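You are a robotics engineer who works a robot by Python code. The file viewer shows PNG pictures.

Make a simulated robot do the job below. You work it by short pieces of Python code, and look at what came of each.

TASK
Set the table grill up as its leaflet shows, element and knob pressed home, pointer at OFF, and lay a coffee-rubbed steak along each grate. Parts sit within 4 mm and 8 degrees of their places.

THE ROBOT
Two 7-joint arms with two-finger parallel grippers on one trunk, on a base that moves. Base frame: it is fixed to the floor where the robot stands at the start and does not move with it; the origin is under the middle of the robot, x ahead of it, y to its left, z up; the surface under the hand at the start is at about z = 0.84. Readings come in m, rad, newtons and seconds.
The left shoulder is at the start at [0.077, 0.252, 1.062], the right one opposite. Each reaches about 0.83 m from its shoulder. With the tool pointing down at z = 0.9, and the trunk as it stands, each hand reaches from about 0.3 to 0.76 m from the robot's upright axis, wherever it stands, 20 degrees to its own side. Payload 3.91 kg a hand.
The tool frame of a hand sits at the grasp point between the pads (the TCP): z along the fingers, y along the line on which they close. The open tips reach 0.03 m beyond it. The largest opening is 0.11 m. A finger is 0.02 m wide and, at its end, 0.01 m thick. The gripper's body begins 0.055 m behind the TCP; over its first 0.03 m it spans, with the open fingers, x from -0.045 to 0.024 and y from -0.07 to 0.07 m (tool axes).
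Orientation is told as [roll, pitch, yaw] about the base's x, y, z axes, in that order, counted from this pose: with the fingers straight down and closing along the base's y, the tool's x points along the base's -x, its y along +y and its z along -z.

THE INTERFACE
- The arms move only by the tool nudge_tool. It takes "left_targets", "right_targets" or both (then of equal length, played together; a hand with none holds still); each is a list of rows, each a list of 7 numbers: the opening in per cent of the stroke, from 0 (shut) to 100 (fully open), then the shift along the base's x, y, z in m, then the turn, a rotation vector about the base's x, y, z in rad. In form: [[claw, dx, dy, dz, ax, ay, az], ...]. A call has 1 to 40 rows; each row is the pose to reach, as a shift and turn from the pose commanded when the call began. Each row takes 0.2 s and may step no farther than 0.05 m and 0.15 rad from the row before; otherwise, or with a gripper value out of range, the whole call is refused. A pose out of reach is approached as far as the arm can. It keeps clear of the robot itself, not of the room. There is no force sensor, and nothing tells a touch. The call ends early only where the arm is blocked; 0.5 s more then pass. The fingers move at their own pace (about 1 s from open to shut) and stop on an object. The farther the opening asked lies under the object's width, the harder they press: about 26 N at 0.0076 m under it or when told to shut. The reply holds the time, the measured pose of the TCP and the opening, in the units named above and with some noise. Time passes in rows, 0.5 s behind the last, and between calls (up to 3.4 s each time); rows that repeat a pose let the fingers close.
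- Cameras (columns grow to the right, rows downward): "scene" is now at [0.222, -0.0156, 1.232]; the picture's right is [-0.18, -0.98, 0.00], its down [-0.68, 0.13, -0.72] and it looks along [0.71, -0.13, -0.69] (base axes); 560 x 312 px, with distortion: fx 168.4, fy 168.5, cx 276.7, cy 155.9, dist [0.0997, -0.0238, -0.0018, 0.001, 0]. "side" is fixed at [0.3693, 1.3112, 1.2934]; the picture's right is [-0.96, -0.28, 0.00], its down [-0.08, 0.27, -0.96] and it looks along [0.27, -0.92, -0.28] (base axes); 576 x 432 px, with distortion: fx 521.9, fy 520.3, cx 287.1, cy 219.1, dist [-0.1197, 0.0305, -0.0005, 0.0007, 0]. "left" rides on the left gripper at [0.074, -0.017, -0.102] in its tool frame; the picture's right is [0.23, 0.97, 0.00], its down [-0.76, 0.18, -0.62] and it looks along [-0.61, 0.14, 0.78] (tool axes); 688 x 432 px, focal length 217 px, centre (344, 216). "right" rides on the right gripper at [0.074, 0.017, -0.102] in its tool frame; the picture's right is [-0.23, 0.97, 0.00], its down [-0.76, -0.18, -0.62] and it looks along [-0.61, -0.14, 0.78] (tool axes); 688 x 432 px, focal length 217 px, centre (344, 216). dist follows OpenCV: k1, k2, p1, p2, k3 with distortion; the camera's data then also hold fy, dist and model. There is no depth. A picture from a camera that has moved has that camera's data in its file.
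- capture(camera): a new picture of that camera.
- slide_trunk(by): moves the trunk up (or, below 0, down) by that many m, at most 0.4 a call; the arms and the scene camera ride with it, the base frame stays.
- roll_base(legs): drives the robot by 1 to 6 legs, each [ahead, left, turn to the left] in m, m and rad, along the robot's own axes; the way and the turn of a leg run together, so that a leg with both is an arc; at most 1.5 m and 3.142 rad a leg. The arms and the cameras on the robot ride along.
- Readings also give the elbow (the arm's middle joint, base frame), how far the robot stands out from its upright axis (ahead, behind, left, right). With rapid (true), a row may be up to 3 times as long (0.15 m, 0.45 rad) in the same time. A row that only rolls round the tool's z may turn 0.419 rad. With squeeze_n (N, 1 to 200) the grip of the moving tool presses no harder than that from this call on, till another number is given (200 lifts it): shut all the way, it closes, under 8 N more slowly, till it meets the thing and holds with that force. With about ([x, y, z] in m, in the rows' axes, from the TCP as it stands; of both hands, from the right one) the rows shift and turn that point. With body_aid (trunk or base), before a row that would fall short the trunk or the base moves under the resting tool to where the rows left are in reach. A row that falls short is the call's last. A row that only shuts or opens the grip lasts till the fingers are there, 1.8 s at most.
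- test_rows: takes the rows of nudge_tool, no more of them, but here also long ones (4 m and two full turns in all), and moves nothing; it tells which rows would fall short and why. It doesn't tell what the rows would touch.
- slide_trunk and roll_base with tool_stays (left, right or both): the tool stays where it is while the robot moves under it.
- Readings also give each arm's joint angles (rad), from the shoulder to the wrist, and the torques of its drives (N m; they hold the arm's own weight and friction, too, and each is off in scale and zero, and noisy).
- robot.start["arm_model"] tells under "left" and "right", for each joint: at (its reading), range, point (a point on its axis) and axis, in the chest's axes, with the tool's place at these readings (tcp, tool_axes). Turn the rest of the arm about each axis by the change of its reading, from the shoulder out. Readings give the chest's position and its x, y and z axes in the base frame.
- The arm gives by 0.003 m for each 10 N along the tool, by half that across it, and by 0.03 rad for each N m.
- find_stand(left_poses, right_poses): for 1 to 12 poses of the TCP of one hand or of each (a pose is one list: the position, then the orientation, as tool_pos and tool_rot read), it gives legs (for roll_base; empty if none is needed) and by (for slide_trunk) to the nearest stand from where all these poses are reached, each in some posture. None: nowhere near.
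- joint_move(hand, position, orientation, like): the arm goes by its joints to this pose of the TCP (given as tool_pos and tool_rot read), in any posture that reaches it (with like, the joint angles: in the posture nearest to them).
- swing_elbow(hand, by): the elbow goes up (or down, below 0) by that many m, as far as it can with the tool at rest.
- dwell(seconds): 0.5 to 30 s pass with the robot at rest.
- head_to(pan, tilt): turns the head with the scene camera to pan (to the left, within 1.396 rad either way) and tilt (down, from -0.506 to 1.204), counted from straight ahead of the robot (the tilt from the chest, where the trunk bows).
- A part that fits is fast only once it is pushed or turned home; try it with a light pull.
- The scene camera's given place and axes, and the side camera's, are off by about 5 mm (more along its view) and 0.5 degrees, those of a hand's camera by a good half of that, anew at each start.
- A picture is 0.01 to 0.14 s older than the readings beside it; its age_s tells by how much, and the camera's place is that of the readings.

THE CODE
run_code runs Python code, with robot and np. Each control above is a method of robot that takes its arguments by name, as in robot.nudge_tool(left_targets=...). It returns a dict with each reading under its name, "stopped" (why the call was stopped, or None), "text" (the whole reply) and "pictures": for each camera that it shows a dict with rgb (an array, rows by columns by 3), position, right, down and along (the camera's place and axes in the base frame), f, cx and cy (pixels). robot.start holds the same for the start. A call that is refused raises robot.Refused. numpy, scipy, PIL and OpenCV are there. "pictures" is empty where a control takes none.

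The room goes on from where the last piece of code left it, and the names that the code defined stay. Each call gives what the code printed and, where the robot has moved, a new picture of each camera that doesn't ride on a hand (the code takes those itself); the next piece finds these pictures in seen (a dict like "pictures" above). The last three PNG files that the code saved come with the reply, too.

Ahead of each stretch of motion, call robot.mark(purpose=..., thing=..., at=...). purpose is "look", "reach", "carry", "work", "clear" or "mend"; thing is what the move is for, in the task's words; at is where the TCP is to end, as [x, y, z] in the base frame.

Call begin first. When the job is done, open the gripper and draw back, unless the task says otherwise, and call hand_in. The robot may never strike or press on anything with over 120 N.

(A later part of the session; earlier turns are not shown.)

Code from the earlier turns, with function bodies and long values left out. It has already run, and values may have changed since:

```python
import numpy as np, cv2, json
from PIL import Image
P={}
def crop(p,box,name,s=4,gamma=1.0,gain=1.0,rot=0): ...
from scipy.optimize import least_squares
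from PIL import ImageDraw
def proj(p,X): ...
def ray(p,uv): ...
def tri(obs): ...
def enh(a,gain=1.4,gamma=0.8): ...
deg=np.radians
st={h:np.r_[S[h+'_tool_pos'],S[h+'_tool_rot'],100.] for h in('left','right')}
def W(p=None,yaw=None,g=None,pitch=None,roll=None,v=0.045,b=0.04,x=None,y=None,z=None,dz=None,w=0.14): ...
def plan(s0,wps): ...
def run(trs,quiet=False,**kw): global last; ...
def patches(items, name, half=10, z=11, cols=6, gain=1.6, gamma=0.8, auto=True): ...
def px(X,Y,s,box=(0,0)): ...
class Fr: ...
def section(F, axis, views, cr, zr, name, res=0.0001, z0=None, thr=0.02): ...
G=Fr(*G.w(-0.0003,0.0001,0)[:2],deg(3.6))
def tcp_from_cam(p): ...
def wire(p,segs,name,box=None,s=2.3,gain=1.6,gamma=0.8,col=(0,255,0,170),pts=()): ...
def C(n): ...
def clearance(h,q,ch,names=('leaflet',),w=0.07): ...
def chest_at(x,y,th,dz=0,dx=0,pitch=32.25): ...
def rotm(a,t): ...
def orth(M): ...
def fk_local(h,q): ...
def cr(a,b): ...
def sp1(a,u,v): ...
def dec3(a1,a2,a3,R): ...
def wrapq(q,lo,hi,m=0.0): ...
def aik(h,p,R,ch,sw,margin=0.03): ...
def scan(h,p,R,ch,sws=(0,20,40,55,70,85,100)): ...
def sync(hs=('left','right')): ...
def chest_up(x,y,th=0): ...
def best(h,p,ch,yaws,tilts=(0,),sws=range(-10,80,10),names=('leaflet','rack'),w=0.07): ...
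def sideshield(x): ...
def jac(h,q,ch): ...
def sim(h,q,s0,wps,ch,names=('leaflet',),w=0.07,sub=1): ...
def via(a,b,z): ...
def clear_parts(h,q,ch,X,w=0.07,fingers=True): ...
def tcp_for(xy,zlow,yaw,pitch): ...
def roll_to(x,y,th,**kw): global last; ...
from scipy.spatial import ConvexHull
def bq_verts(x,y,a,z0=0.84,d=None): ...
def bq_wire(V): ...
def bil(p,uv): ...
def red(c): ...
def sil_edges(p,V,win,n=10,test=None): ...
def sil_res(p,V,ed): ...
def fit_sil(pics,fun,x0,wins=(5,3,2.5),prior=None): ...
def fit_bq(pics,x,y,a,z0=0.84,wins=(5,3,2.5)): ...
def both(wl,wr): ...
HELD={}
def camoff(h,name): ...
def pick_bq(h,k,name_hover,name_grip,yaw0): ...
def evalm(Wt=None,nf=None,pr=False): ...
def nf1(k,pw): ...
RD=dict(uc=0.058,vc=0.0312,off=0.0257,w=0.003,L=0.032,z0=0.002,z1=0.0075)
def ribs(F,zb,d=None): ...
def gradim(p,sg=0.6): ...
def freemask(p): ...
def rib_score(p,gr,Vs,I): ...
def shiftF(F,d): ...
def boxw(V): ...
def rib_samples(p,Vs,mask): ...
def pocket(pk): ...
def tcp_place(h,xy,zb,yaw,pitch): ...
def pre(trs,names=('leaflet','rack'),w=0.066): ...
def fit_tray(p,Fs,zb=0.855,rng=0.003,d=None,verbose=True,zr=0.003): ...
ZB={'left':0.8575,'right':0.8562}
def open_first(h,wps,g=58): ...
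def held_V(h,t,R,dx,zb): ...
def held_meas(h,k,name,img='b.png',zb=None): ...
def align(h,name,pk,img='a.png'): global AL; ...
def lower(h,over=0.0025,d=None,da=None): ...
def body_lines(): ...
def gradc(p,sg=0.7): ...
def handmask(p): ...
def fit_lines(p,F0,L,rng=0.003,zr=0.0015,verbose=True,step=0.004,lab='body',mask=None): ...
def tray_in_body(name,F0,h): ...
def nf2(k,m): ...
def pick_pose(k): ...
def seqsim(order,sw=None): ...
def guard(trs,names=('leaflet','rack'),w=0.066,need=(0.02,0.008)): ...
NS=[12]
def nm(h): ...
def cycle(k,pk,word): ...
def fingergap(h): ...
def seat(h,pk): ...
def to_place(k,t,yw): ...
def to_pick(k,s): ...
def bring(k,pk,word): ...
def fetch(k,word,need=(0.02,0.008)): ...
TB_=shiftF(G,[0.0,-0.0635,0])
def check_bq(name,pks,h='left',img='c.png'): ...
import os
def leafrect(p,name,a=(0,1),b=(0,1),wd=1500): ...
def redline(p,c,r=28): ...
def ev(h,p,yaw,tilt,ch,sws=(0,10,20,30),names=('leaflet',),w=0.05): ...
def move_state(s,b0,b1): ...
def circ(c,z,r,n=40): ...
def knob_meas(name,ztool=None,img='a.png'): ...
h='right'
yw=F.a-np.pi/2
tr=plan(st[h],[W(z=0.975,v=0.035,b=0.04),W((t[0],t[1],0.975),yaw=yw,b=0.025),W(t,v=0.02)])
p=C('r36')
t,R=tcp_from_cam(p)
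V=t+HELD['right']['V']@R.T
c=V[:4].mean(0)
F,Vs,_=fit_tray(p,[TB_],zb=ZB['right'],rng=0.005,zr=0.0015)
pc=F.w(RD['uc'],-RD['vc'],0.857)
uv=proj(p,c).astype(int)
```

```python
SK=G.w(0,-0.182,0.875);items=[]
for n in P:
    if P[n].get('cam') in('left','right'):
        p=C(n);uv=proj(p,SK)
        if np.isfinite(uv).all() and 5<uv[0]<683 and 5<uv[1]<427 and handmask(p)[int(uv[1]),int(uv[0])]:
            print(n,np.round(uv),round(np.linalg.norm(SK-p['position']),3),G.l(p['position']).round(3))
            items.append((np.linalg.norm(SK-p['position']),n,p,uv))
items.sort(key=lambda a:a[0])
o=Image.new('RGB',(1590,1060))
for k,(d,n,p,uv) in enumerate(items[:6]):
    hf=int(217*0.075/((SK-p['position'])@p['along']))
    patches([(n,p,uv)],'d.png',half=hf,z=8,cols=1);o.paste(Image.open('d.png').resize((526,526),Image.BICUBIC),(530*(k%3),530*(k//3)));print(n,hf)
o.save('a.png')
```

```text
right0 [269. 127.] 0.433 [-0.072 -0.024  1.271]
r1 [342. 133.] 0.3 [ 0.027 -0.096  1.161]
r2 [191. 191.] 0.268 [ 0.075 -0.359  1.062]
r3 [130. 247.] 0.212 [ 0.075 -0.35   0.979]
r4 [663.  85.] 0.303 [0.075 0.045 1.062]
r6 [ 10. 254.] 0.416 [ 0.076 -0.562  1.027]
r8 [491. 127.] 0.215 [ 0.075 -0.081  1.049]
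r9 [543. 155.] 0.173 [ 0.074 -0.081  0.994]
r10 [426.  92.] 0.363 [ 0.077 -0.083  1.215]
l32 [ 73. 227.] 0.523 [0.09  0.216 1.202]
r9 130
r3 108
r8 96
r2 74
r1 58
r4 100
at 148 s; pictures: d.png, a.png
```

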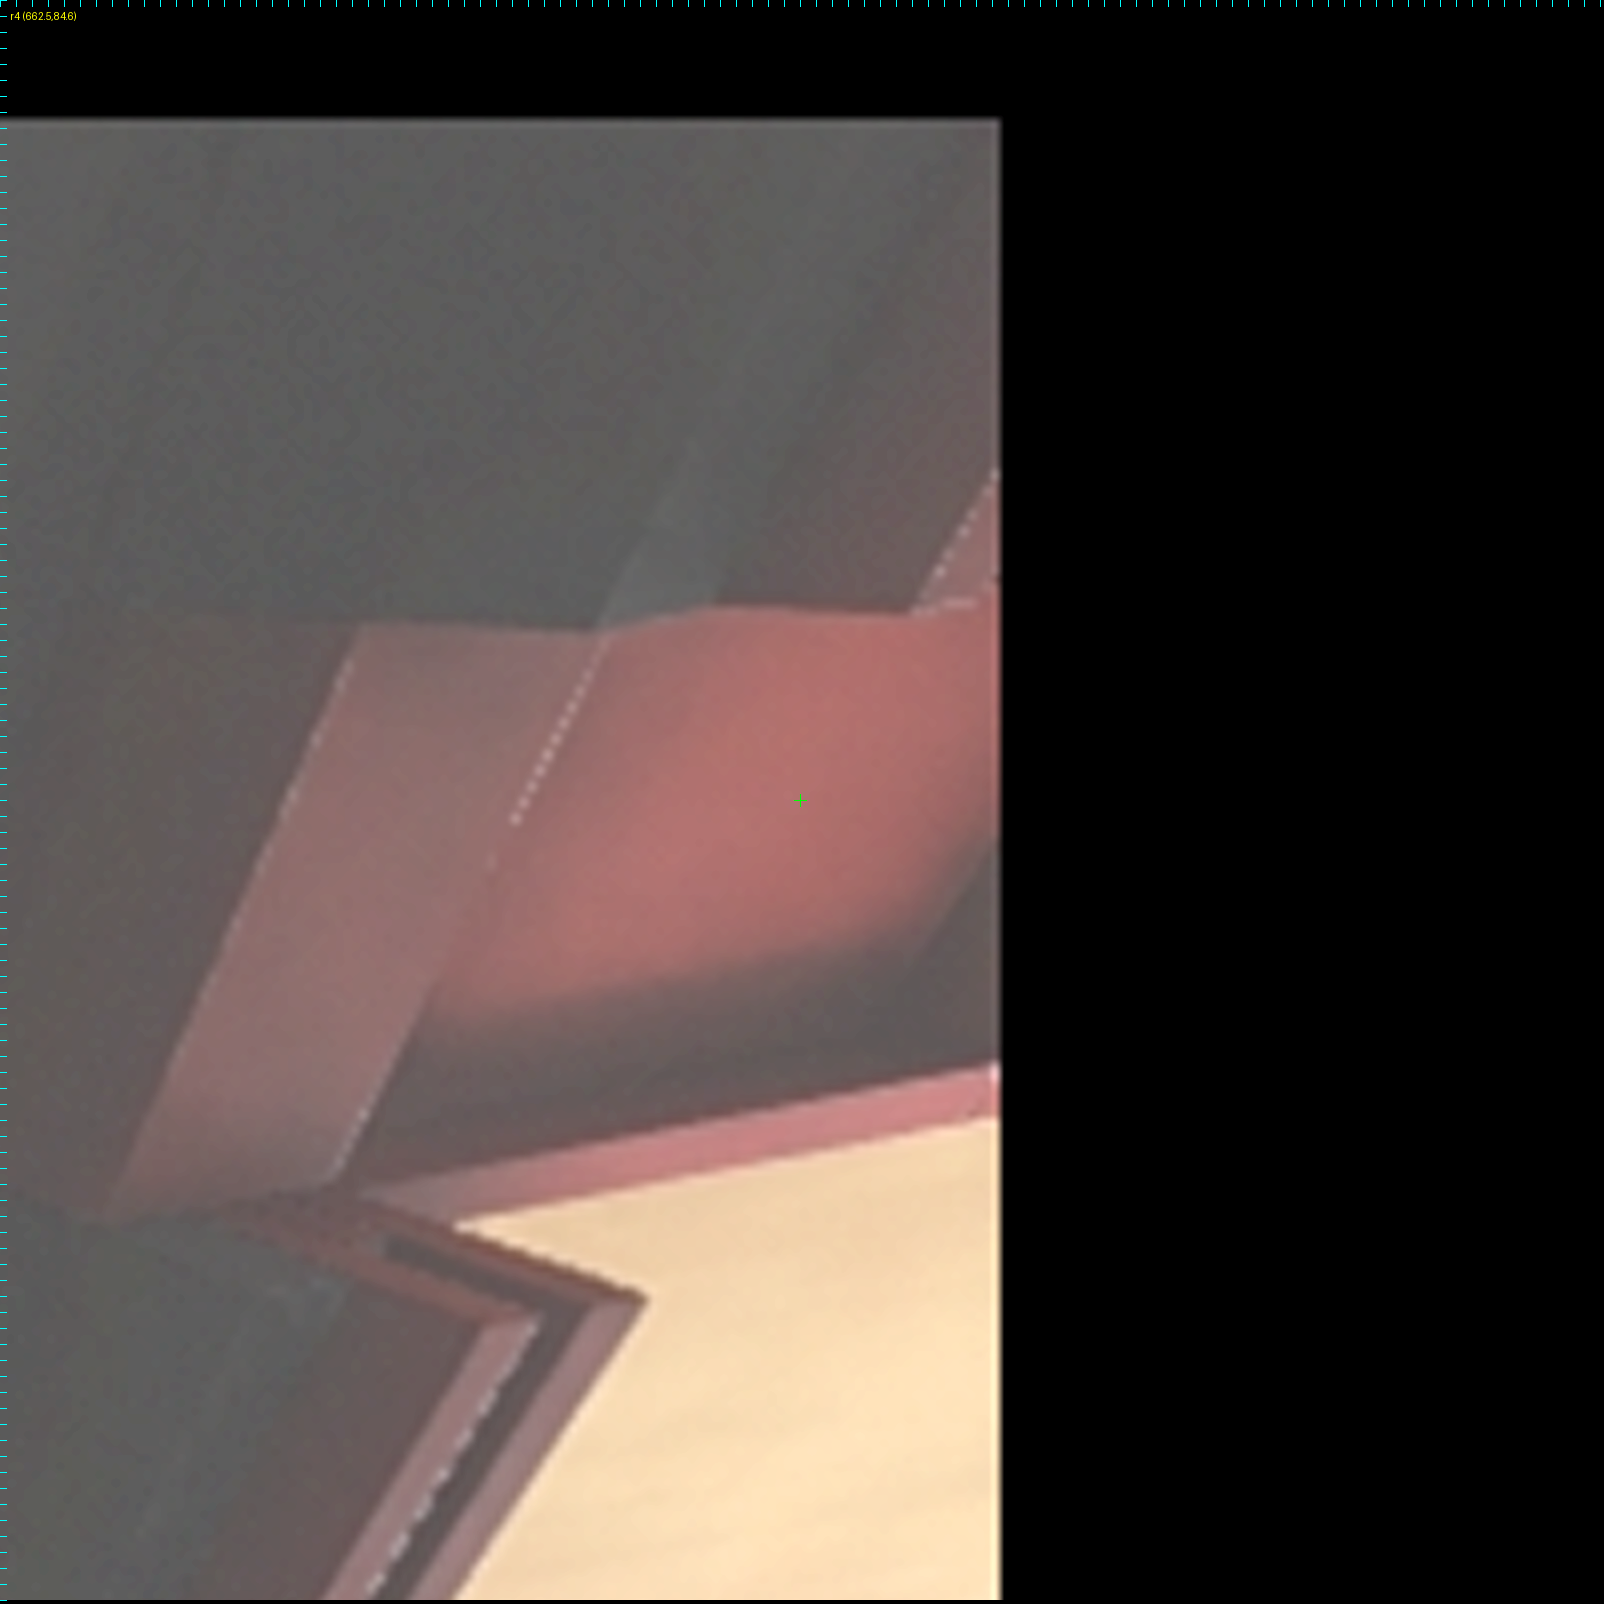

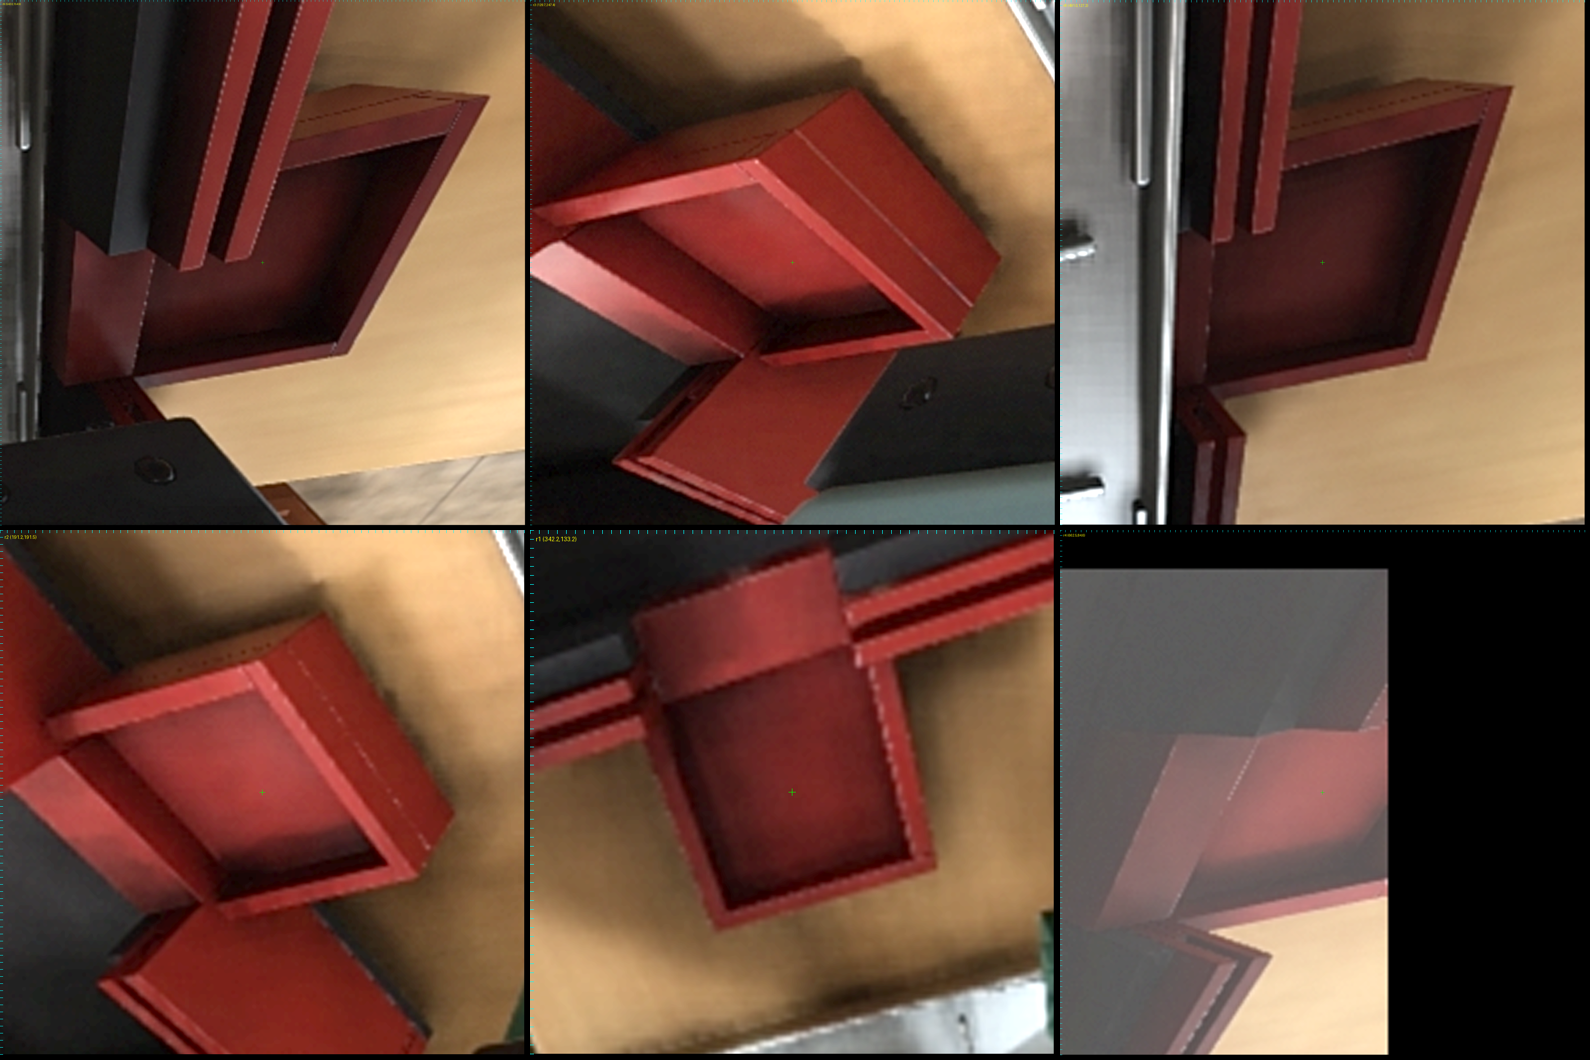

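```python
def orthoF(p,F,z,ur,vr,res,grid=0.01,gain=1.8,gamma=0.7,lines=(),lab='',auto=False):
    us=np.arange(ur[1],ur[0],-res);vs=np.arange(vr[1],vr[0],-res);U,V=np.meshgrid(us,vs,indexing='ij')
    uv=np.nan_to_num(proj(p,F.w(U,V,z)),nan=-100).astype(np.float32);a=cv2.remap(p['rgb'],uv[...,0],uv[...,1],cv2.INTER_CUBIC)
    if auto: lo,hi=np.percentile(a[a.sum(2)>0],[0.5,auto]);a=(np.clip((a-lo)/(hi-lo),0,1)**gamma*255).astype(np.uint8)
    else: a=enh(a,gain,gamma)
    im=Image.fromarray(a);d=ImageDraw.Draw(im,'RGBA');f=lambda u,v:((vr[1]-v)/res,(ur[1]-u)/res)
    if grid:
        for u in np.arange(np.ceil(ur[0]/grid)*grid,ur[1],grid): d.line([f(u,vr[0]),f(u,vr[1])],fill=(0,255,255,45));d.text(f(u,vr[1]),'%.0f'%(u*1000),fill=(255,255,0,255))
        for v in np.arange(np.ceil(vr[0]/grid)*grid,vr[1],grid): d.line([f(ur[0],v),f(ur[1],v)],fill=(0,255,255,45));d.text(f(ur[1],v),'%.0f'%(v*1000),fill=(255,255,0,255))
    for L in lines: d.line([f(q[0],q[1]) for q in L],fill=(0,255,0,150))
    d.text((30,im.height-14),lab,fill=(255,255,255,255));return im
def tile(ims,name,cols=3):
    w=max(i.width for i in ims)+4;h=max(i.height for i in ims)+4;o=Image.new('RGB',(w*min(cols,len(ims)),h*((len(ims)+cols-1)//cols)));[o.paste(im,(w*(i%cols),h*(i//cols))) for i,im in enumerate(ims)];o.save(name)
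tile([orthoF(C(n),G,0.882,(-0.045,0.045),(-0.225,-0.12),0.00014,lab=n) for n in('r8','r9','r3','r2')],'a.png',2)
section(G,'u',[('r8',(-0.015,0.015)),('r9',(-0.015,0.015)),('r3',(-0.015,0.015)),('r2',(-0.015,0.015)),('r1',(-0.015,0.015))],(-0.225,-0.12),(0.838,0.895),'b.png',z0=0.882,thr=0.04,res=0.00008)
section(G,'v',[('r8',(-0.2,-0.175)),('r9',(-0.2,-0.18)),('r3',(-0.2,-0.165)),('r2',(-0.2,-0.16)),('r1',(-0.2,-0.16)),('right0',(-0.2,-0.165))],(-0.045,0.045),(0.838,0.895),'c.png',z0=0.882,thr=0.04,res=0.00008)
```

```text
r8 cam (-0.0811,1.0492) -215.3(0.10) -214.0(0.99) -212.7(0.14) -209.0(0.53) -200.8(0.04) -149.1(0.26) -148.1(0.11) -140.4(0.22) -138.9(1.51) -137.3(0.20) -136.0(1.28) -131.4(0.15) -129.2(0.75) -127.2(0.05) -125.2(0.09)
r9 cam (-0.0809,0.9945) -212.9(0.12) -211.8(1.18) -210.8(0.16) -206.8(0.63) -172.4(0.31) -171.6(0.14) -166.0(0.24) -160.6(0.33) -159.8(0.11) -154.7(0.26) -148.8(0.05) -147.7(0.62) -146.9(0.23) -126.6(0.40) -122.0(0.05) -118.4(1.11) -117.4(0.70) -115.6(0.05) -113.0(0.49) -111.4(0.34) -110.2(0.04) -106.5(0.08) -103.1(0.10) -101.5(0.09)
r3 cam (-0.3503,0.9792) -228.8(0.29) -227.6(0.29) -213.7(0.36) -212.2(0.14) -207.8(0.30) -206.4(0.07) -169.6(0.19) -143.3(0.32) -121.4(0.45)
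r2 cam (-0.3586,1.0619) -240.1(0.08) -235.9(0.08) -222.9(0.12) -221.5(0.11) -213.3(0.33) -208.0(0.21) -160.6(0.16) -145.2(0.32) -123.5(0.24)
r1 cam (-0.0963,1.1614) -243.5(0.08) -213.4(0.17) -210.4(0.08) -208.2(0.35) -204.0(0.07) -199.7(0.05) -148.3(0.35) -128.5(0.10) -127.1(0.43) -112.9(0.05)
r8 cam (0.0746,1.0492) -36.3(0.07) -34.5(0.69) -32.8(0.10) -28.7(0.44) -22.0(0.08) 22.0(0.04) 25.6(0.04) 28.8(0.60) 29.6(0.20) 34.4(0.09) 35.3(0.23) 37.4(0.19) 38.1(0.15) 39.9(0.05) 41.7(0.17) 44.4(0.09)
r9 cam (0.0742,0.9945) -36.1(0.10) -34.5(0.87) -33.1(0.13) -28.8(0.49) -19.2(0.05) 28.4(0.92) 29.1(0.31) 34.8(0.26) 37.2(0.04) 38.2(0.23) 38.8(0.33) 40.2(0.06) 41.8(0.07) 43.6(0.08) 64.8(2.08)
r3 cam (0.0751,0.9792) -34.5(0.27) -28.2(0.40) -17.2(0.06) -7.3(0.09) 28.2(0.11) 29.3(0.74) 30.5(0.07) 35.2(0.88) 39.2(0.04) 62.4(0.09)
r2 cam (0.0752,1.0619) -34.5(0.27) -28.1(0.40) -21.9(0.08) -11.7(0.08) 29.1(0.33) 35.2(0.54) 41.6(0.08)
r1 cam (0.0267,1.1614) -33.7(0.12) -28.2(0.22) -21.5(0.07) 28.7(0.43) 30.4(0.19) 35.2(0.18) 43.4(0.05)
right0 cam (-0.0722,1.2712) -37.5(0.10) -33.8(0.27) -28.0(0.29) -15.2(0.04) 28.8(0.18) 31.4(0.06) 35.3(0.16)
at 148 s; pictures: a.png, b.png, c.png
```

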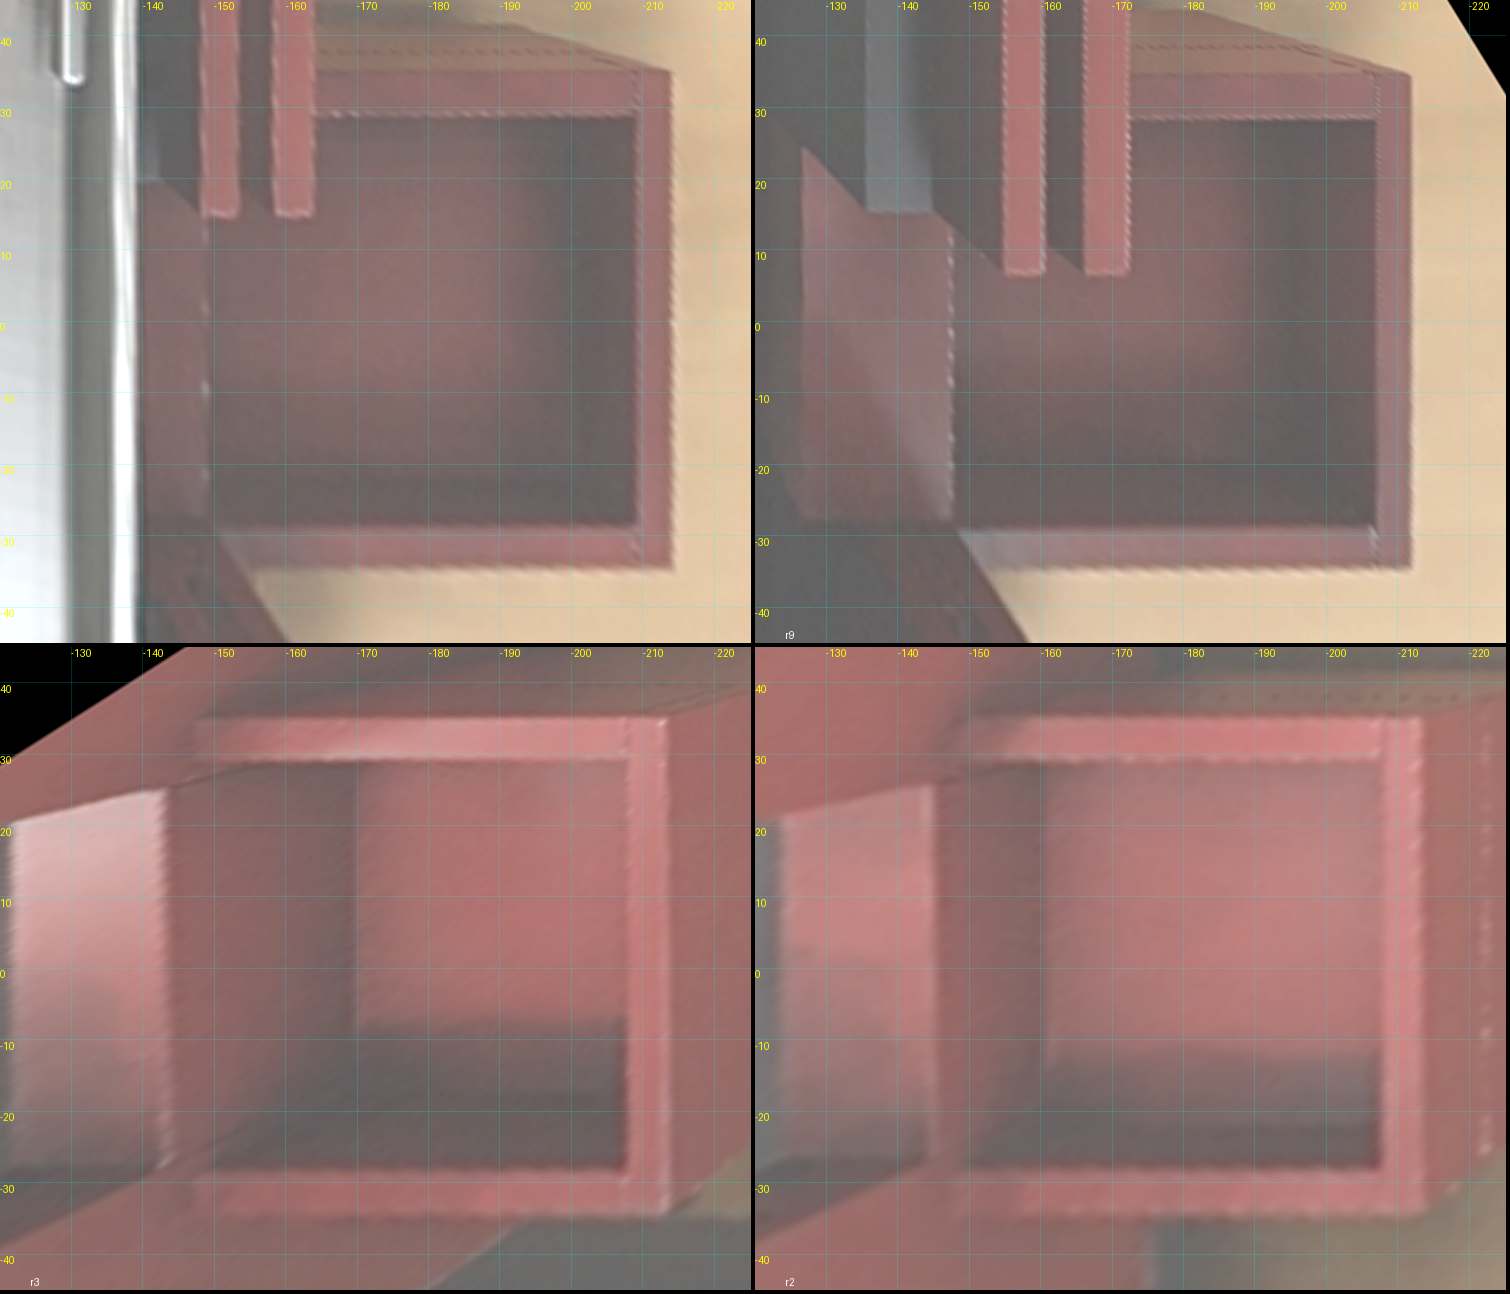

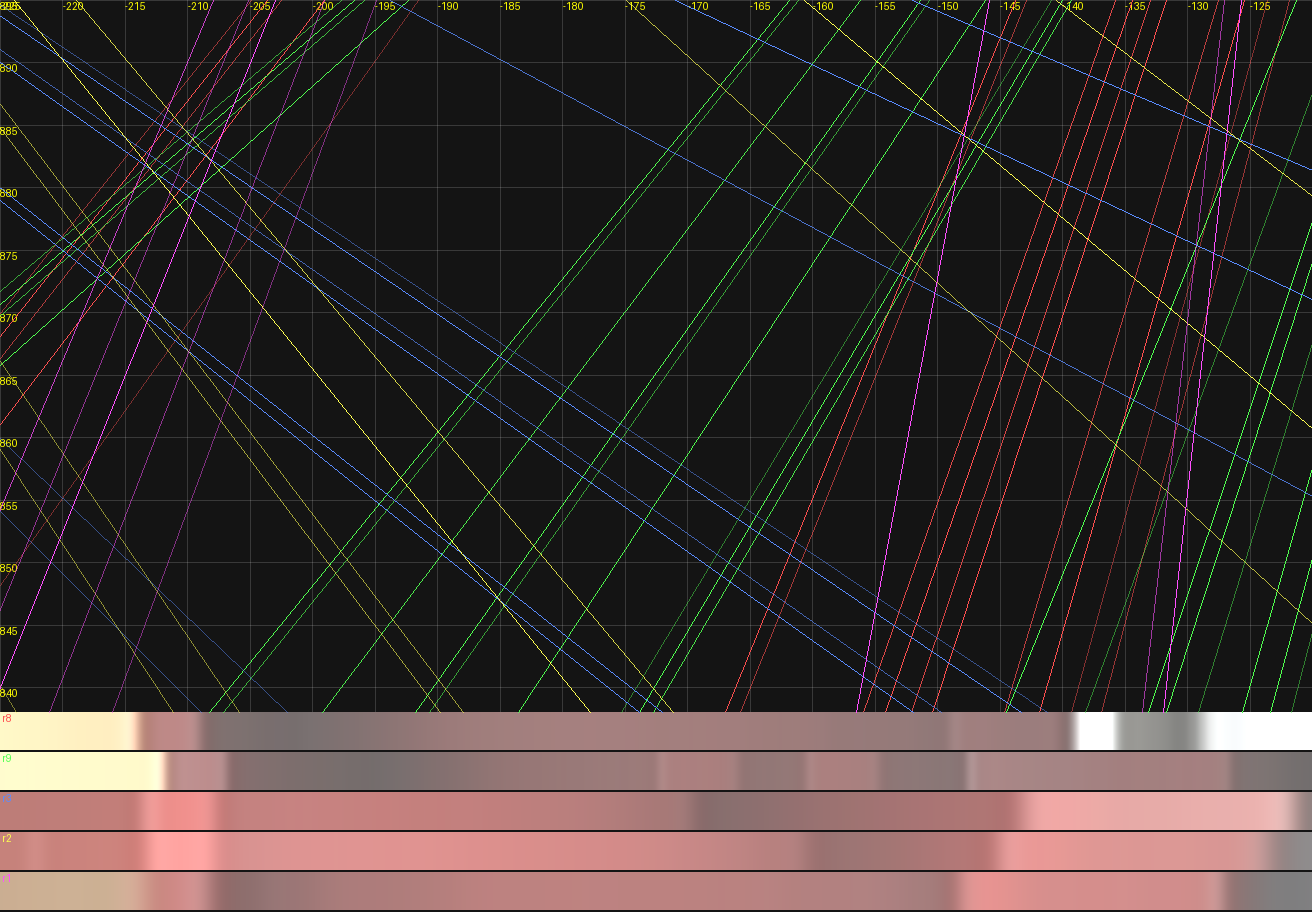

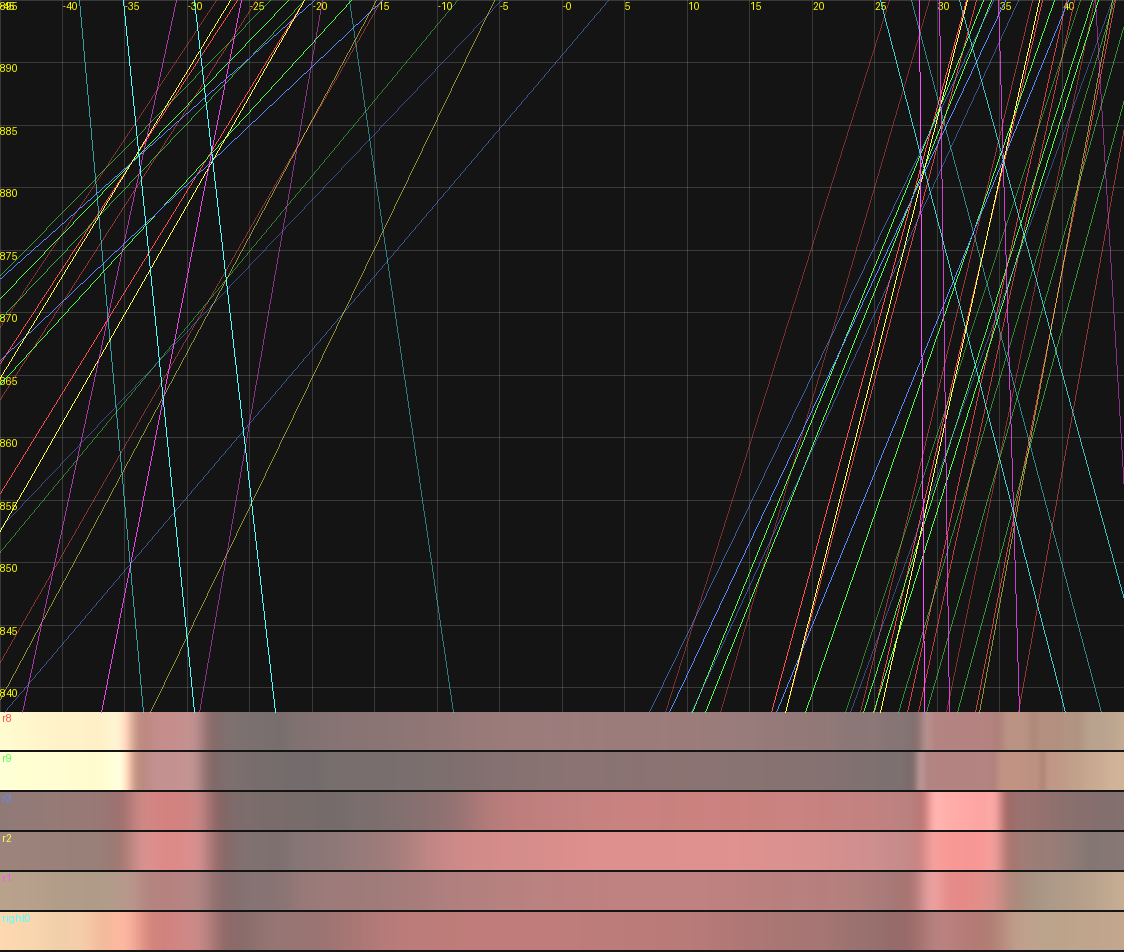

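```python
EB=np.array([0.669,-0.307,0.87]);items=[]
for n in P:
    if P[n].get('cam') in('left','right'):
        p=C(n);uv=proj(p,EB)
        if np.isfinite(uv).all() and 5<uv[0]<683 and 5<uv[1]<427 and handmask(p)[int(uv[1]),int(uv[0])]:
            print(n,np.round(uv),round(np.linalg.norm(EB-p['position']),3),p['position'].round(3))
crop(C('r34'),(0,0,344,300),'a.png',4,0.8,1.6)
crop(C('r33'),(0,0,344,300),'b.png',4,0.8,1.6)
```

```text
left0 [ 14. 148.] 0.81 [0.356 0.302 1.304]
right0 [300. 231.] 0.554 [ 0.336 -0.121  1.271]
r1 [545. 112.] 0.39 [ 0.439 -0.186  1.161]
l1 [ 97. 121.] 0.922 [0.358 0.303 1.488]
l2 [162. 120.] 0.803 [0.566 0.194 1.489]
l3 [ 83. 151.] 0.674 [0.496 0.145 1.34 ]
l27 [545. 316.] 0.411 [ 0.333 -0.116  1.01 ]
l28 [552. 325.] 0.404 [ 0.336 -0.117  0.997]
r33 [134. 192.] 0.241 [ 0.833 -0.212  1.017]
r34 [ 99. 232.] 0.218 [ 0.831 -0.208  0.977]
r35 [558. 260.] 0.303 [ 0.487 -0.109  1.008]
r36 [573. 270.] 0.3 [ 0.484 -0.108  0.996]
at 148 s; pictures: a.png, b.png
```

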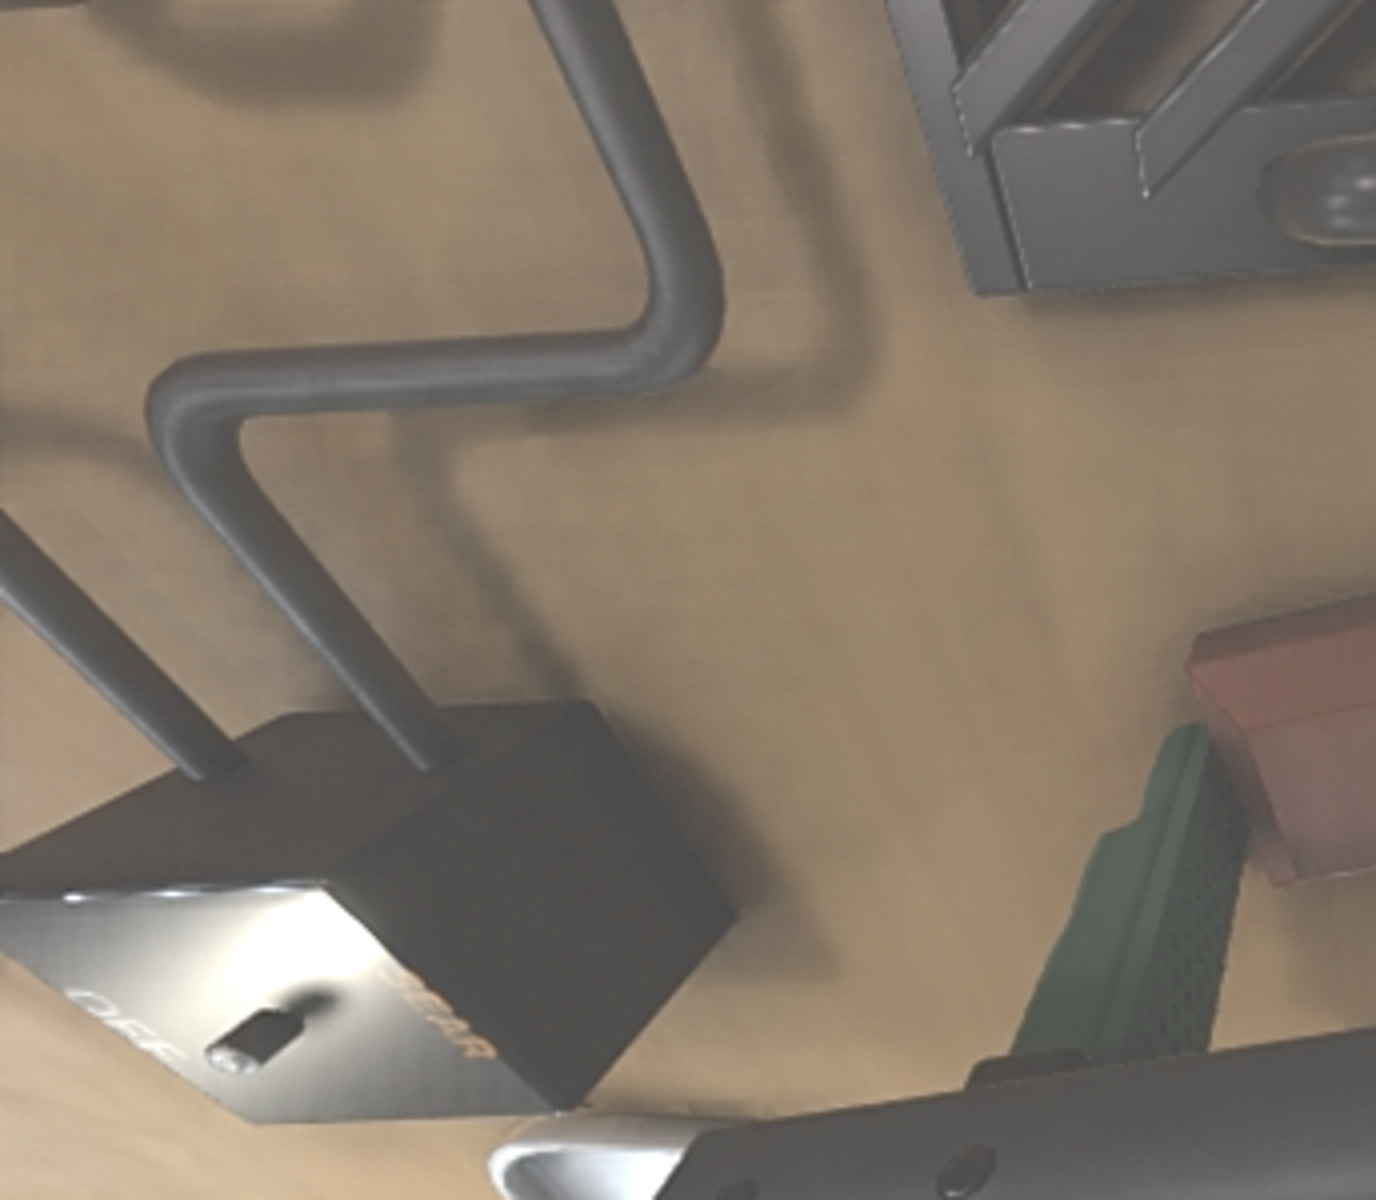

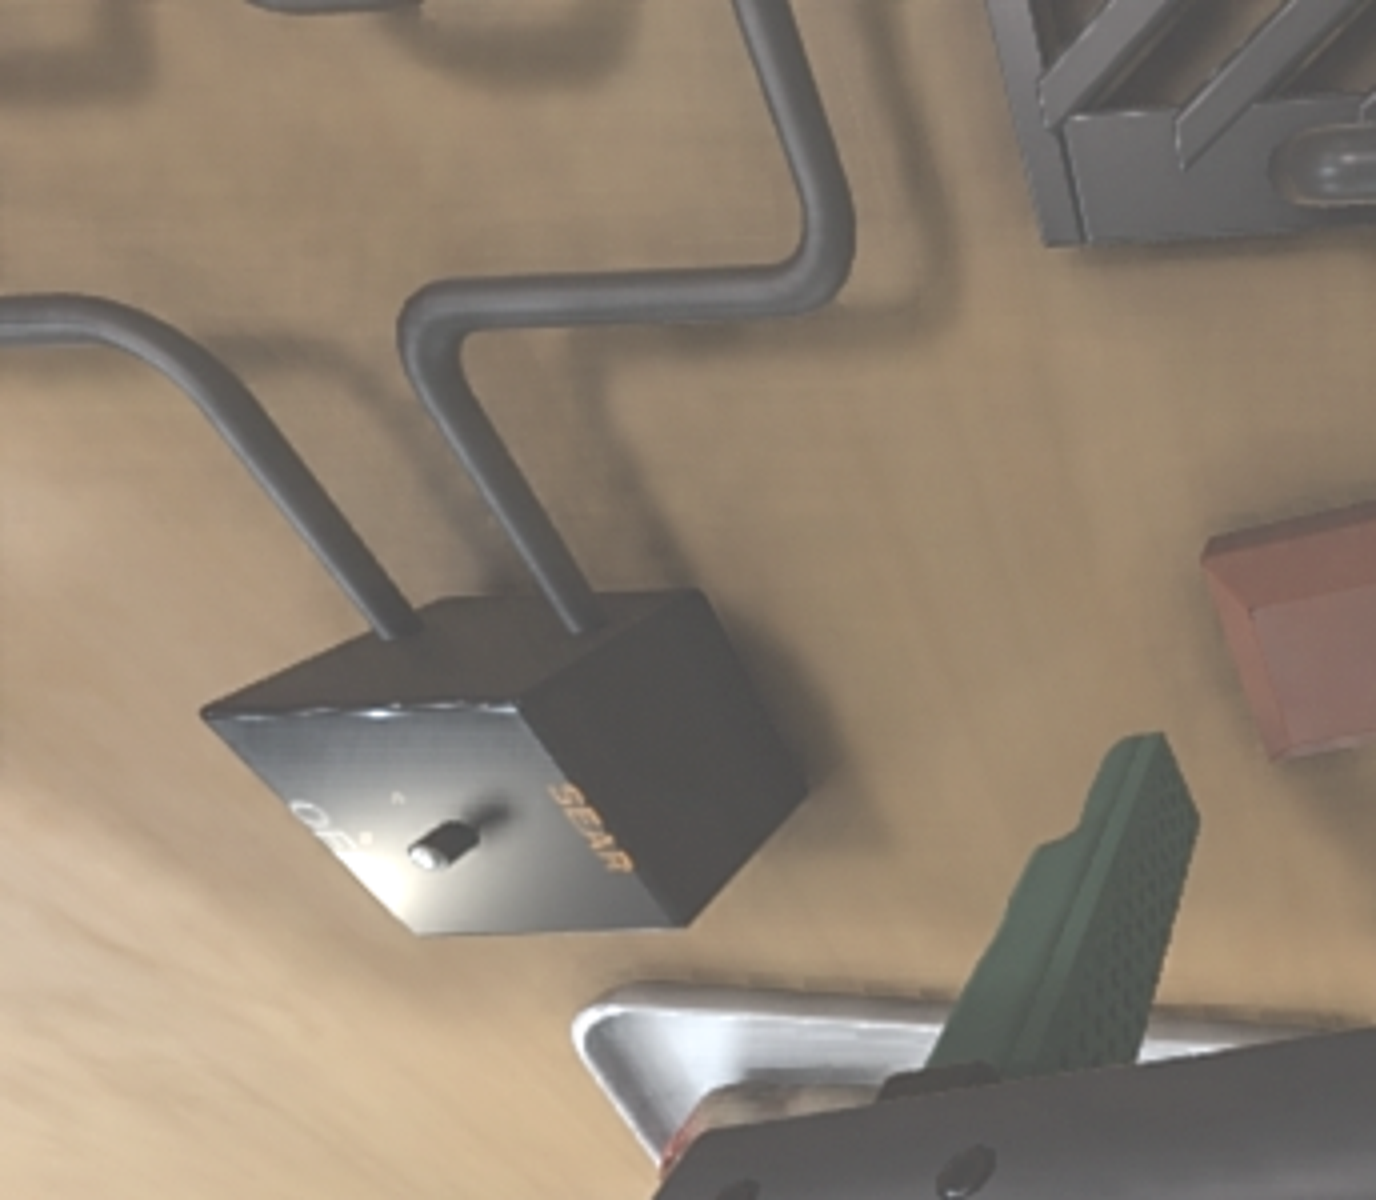

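```python
def edge_pts(p,segs,win,mask=None,minstep=6,step=2.0,end=2.0):
    out=[];H,Wd=p['rgb'].shape[:2]
    for k,(a,b) in enumerate(segs):
        ts=np.linspace(0,1,400);uv=proj(p,a+(b-a)*ts[:,None]);ok=np.isfinite(uv).all(1);ok[ok]&=(uv[ok,0]>4)&(uv[ok,0]<Wd-5)&(uv[ok,1]>4)&(uv[ok,1]<H-5)
        if ok.sum()<4: continue
        uv=uv[ok];tt=ts[ok];s=np.r_[0,np.cumsum(np.linalg.norm(np.diff(uv,axis=0),axis=1))]
        if s[-1]<2*end+1: continue
        for d in np.arange(end,s[-1]-end,max(step,s[-1]/60)):
            i=min(np.searchsorted(s,d),len(s)-2);c=uv[i];t=uv[i+1]-uv[i];t/=np.linalg.norm(t);nn=np.array([t[1],-t[0]])
            if mask is not None and not mask[int(c[1]),int(c[0])]: continue
            ds=np.arange(-win,win+0.01,0.25);pr=np.mean([bil(p,(c+t*e+ds[:,None]*nn)[None])[0] for e in(-0.8,0,0.8)],0)
            g=np.linalg.norm(np.diff(pr,axis=0),axis=1);gs=np.convolve(g,np.ones(3)/3,'same');j=int(np.argmax(gs*(1-0.15*np.abs(ds[:-1]+0.125)/win)))
            if gs[j]*8<minstep or j<1 or j>len(g)-2: continue
            lo,hi=max(j-4,0),min(j+5,len(g));w=np.clip(g[lo:hi]-0.3*gs[j],0,None);d0=((ds[lo:hi]+0.125)*w).sum()/w.sum();out.append((k,tt[i],c+d0*nn,nn))
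    return out
def fit_edges(pics,fun,x0,prior,wins=(4,2.5,2),masks=None,minstep=6,verbose=True):
    # fun(x,i) -> array of segments (n,2,3) for picture i
    x0=np.array(x0,float);x=x0.copy();prior=np.array(prior,float)
    for w in wins:
        E=[edge_pts(p,fun(x,i),w,None if masks is None else masks[i],minstep) for i,p in enumerate(pics)]
        A=[(np.array([e[0] for e in Ei],int),np.array([e[1] for e in Ei]),np.array([e[2] for e in Ei]),np.array([e[3] for e in Ei])) for Ei in E]
        def res(y,sep=False):
            r=[]
            for i,(p,(k,t,uv,nn)) in enumerate(zip(pics,A)):
                if not len(k): r.append(np.zeros(0));continue
                S_=np.asarray(fun(y,i));X=S_[k,0]+(S_[k,1]-S_[k,0])*t[:,None];r.append(np.nan_to_num(((proj(p,X)-uv)*nn).sum(1),nan=5))
            return r if sep else np.concatenate(r+[(y-x0)/prior*0.5])
        s=least_squares(res,x,loss='soft_l1',f_scale=0.3,x_scale=np.minimum(prior,0.002));x=s.x
    if verbose: print('  edges',[len(Ei) for Ei in E],'res',[round(float(np.median(np.abs(r))),2) if len(r) else None for r in res(x,True)])
    return x
def boxV(F,hu,hv,z0,z1):
    su=np.array([1,1,-1,-1]);sv=np.array([1,-1,-1,1]);return np.vstack([F.w(su*hu,sv*hv,z0),F.w(su*hu,sv*hv,z1)])
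def hull_edges(p,V):
    uv=proj(p,V);hl=ConvexHull(uv).vertices;return list(zip(hl,np.roll(hl,-1)))
def segs_of(V,E): return np.array([[V[i],V[j]] for i,j in E])
names=['r33','r34','r35','r36'];pics=[C(n) for n in names]
x0=np.r_[0.668,-0.306,deg(2.5),0.027,0.028,0.889,np.zeros(12)]
def bV(x,i): return boxV(Fr(*x[:3]),x[3],x[4],0.841,x[5])+x[6+3*i:9+3*i]
HE=[hull_edges(p,bV(x0,0)) for p in pics]
for i in(0,1): HE[i]=HE[i]+[(4,7),(4,5)]
for i,p in enumerate(pics): wire(p,segs_of(bV(x0,i),HE[i]),'d.png')
x=fit_edges(pics,lambda x,i:segs_of(bV(x,i),HE[i]),x0,[.02,.02,.2,.01,.01,.01]+[0.0005]*12,(7,4,2.5,2),[handmask(p) for p in pics]);print(x.round(4).tolist(),np.degrees(x[2]))
ims=[]
for i,p in enumerate(pics):
    uv=proj(p,bV(x,i).mean(0)).astype(int);wire(p,segs_of(bV(x,i),HE[i]),'d.png',(uv[0]-95,uv[1]-65,uv[0]+95,uv[1]+65),4,col=(0,255,0,120));ims.append(Image.open('d.png').copy())
tile(ims,'a.png',2);os.remove('d.png')
```

```text
edges [231, 263, 95, 108] res [0.36, 0.5, 0.22, 0.22]
[0.6706, -0.307, 0.0417, 0.0266, 0.0252, 0.8904, -0.0005, -0.0006, 0.0002, -0.0, 0.0009, 0.0003, 0.0001, -0.0012, 0.0003, 0.0002, 0.0007, 0.0] 2.387898354878111
at 148 s; pictures: a.png
```

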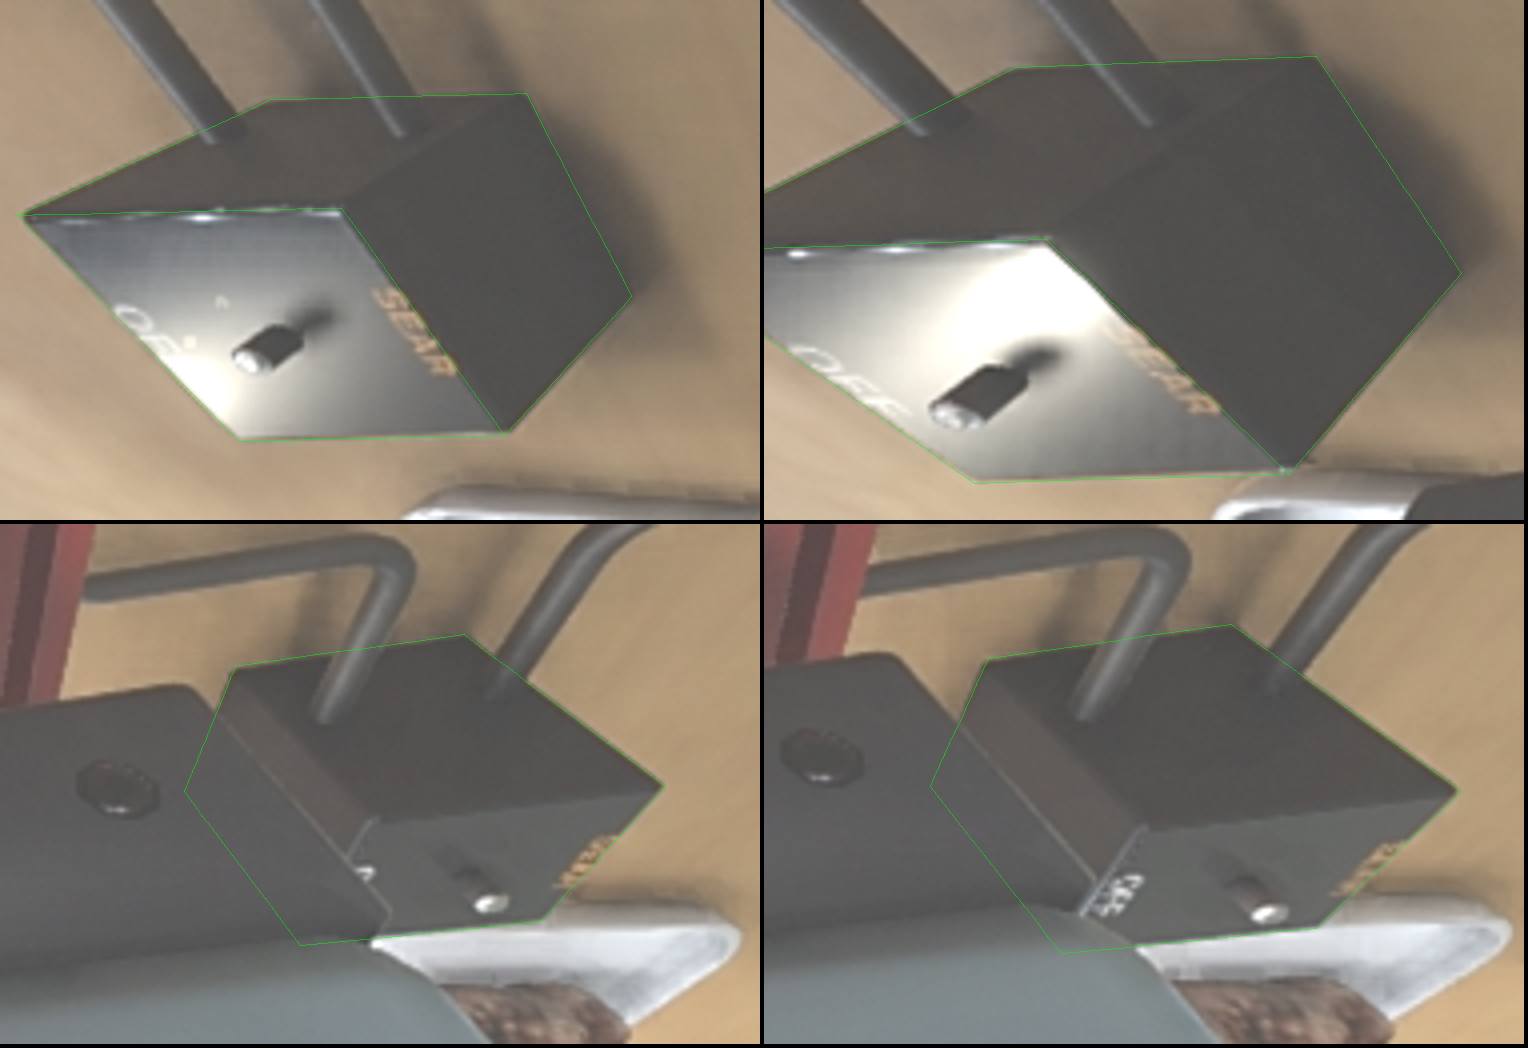

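```python
EF=Fr(*x[:3]);EBX=x.copy()
def onplane(p,uv,P0,n): d=ray(p,np.array(uv,float))[0];return p['position']+d*((P0-p['position'])@n)/(d@n)
nv=EF.w(0,1,0)-EF.w(0,0,0)
for i,pts in((0,[(229,136),(411,127)]),(1,[(941-764,126),(1163-764,117)]),(2,[(327,714-524),(495,692-524)]),(3,[(1089-764,709-524),(1271-764,686-524)])):
    p=pics[i];uv=proj(p,bV(x,i).mean(0)).astype(int)
    print(names[i],[(EF.l(onplane(p,px(*q,4,(uv[0]-95,uv[1]-65)),EF.w(0,0.0254,0.86)+x[6+3*i:9+3*i],nv)-x[6+3*i:9+3*i])*1000).round(1).tolist() for q in pts])
obs=[]
for i,q in((0,(252,361)),(1,(956-764,414)),(2,(491,903-524)),(3,(1269-764,913-524))):
    p=dict(pics[i]);uv=proj(p,bV(x,i).mean(0)).astype(int);p['position']=p['position']-x[6+3*i:9+3*i];obs.append((p,px(*q,4,(uv[0]-95,uv[1]-65))))
X,e=tri(obs);print('shaft top',(EF.l(X)*1000).round(1),e)
tile([orthoF(C(n),EF,0.862,(-0.13,0.13),(-0.04,0.32),0.00046,grid=0.02,lab=n) for n in('l2','right0','l30','r35')],'a.png',2)
print(RD)
```

```text
r33 [[-18.5, 25.4, 860.1], [14.9, 25.4, 857.9]]
r34 [[-18.8, 25.4, 860.8], [16.3, 25.4, 860.4]]
r35 [[-17.9, 25.4, 860.4], [18.3, 25.4, 860.4]]
r36 [[-17.6, 25.4, 860.0], [18.9, 25.4, 860.3]]
shaft top [ -0.4  -0.3 897.5] [array([-0.3,  0.2]), array([-0.1,  0.5]), array([-0.2, -0.3]), array([ 0.1, -0.3])]
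{'uc': 0.058, 'vc': 0.0312, 'off': 0.0257, 'w': 0.003, 'L': 0.032, 'z0': 0.002, 'z1': 0.007}
at 148 s; pictures: a.png
```

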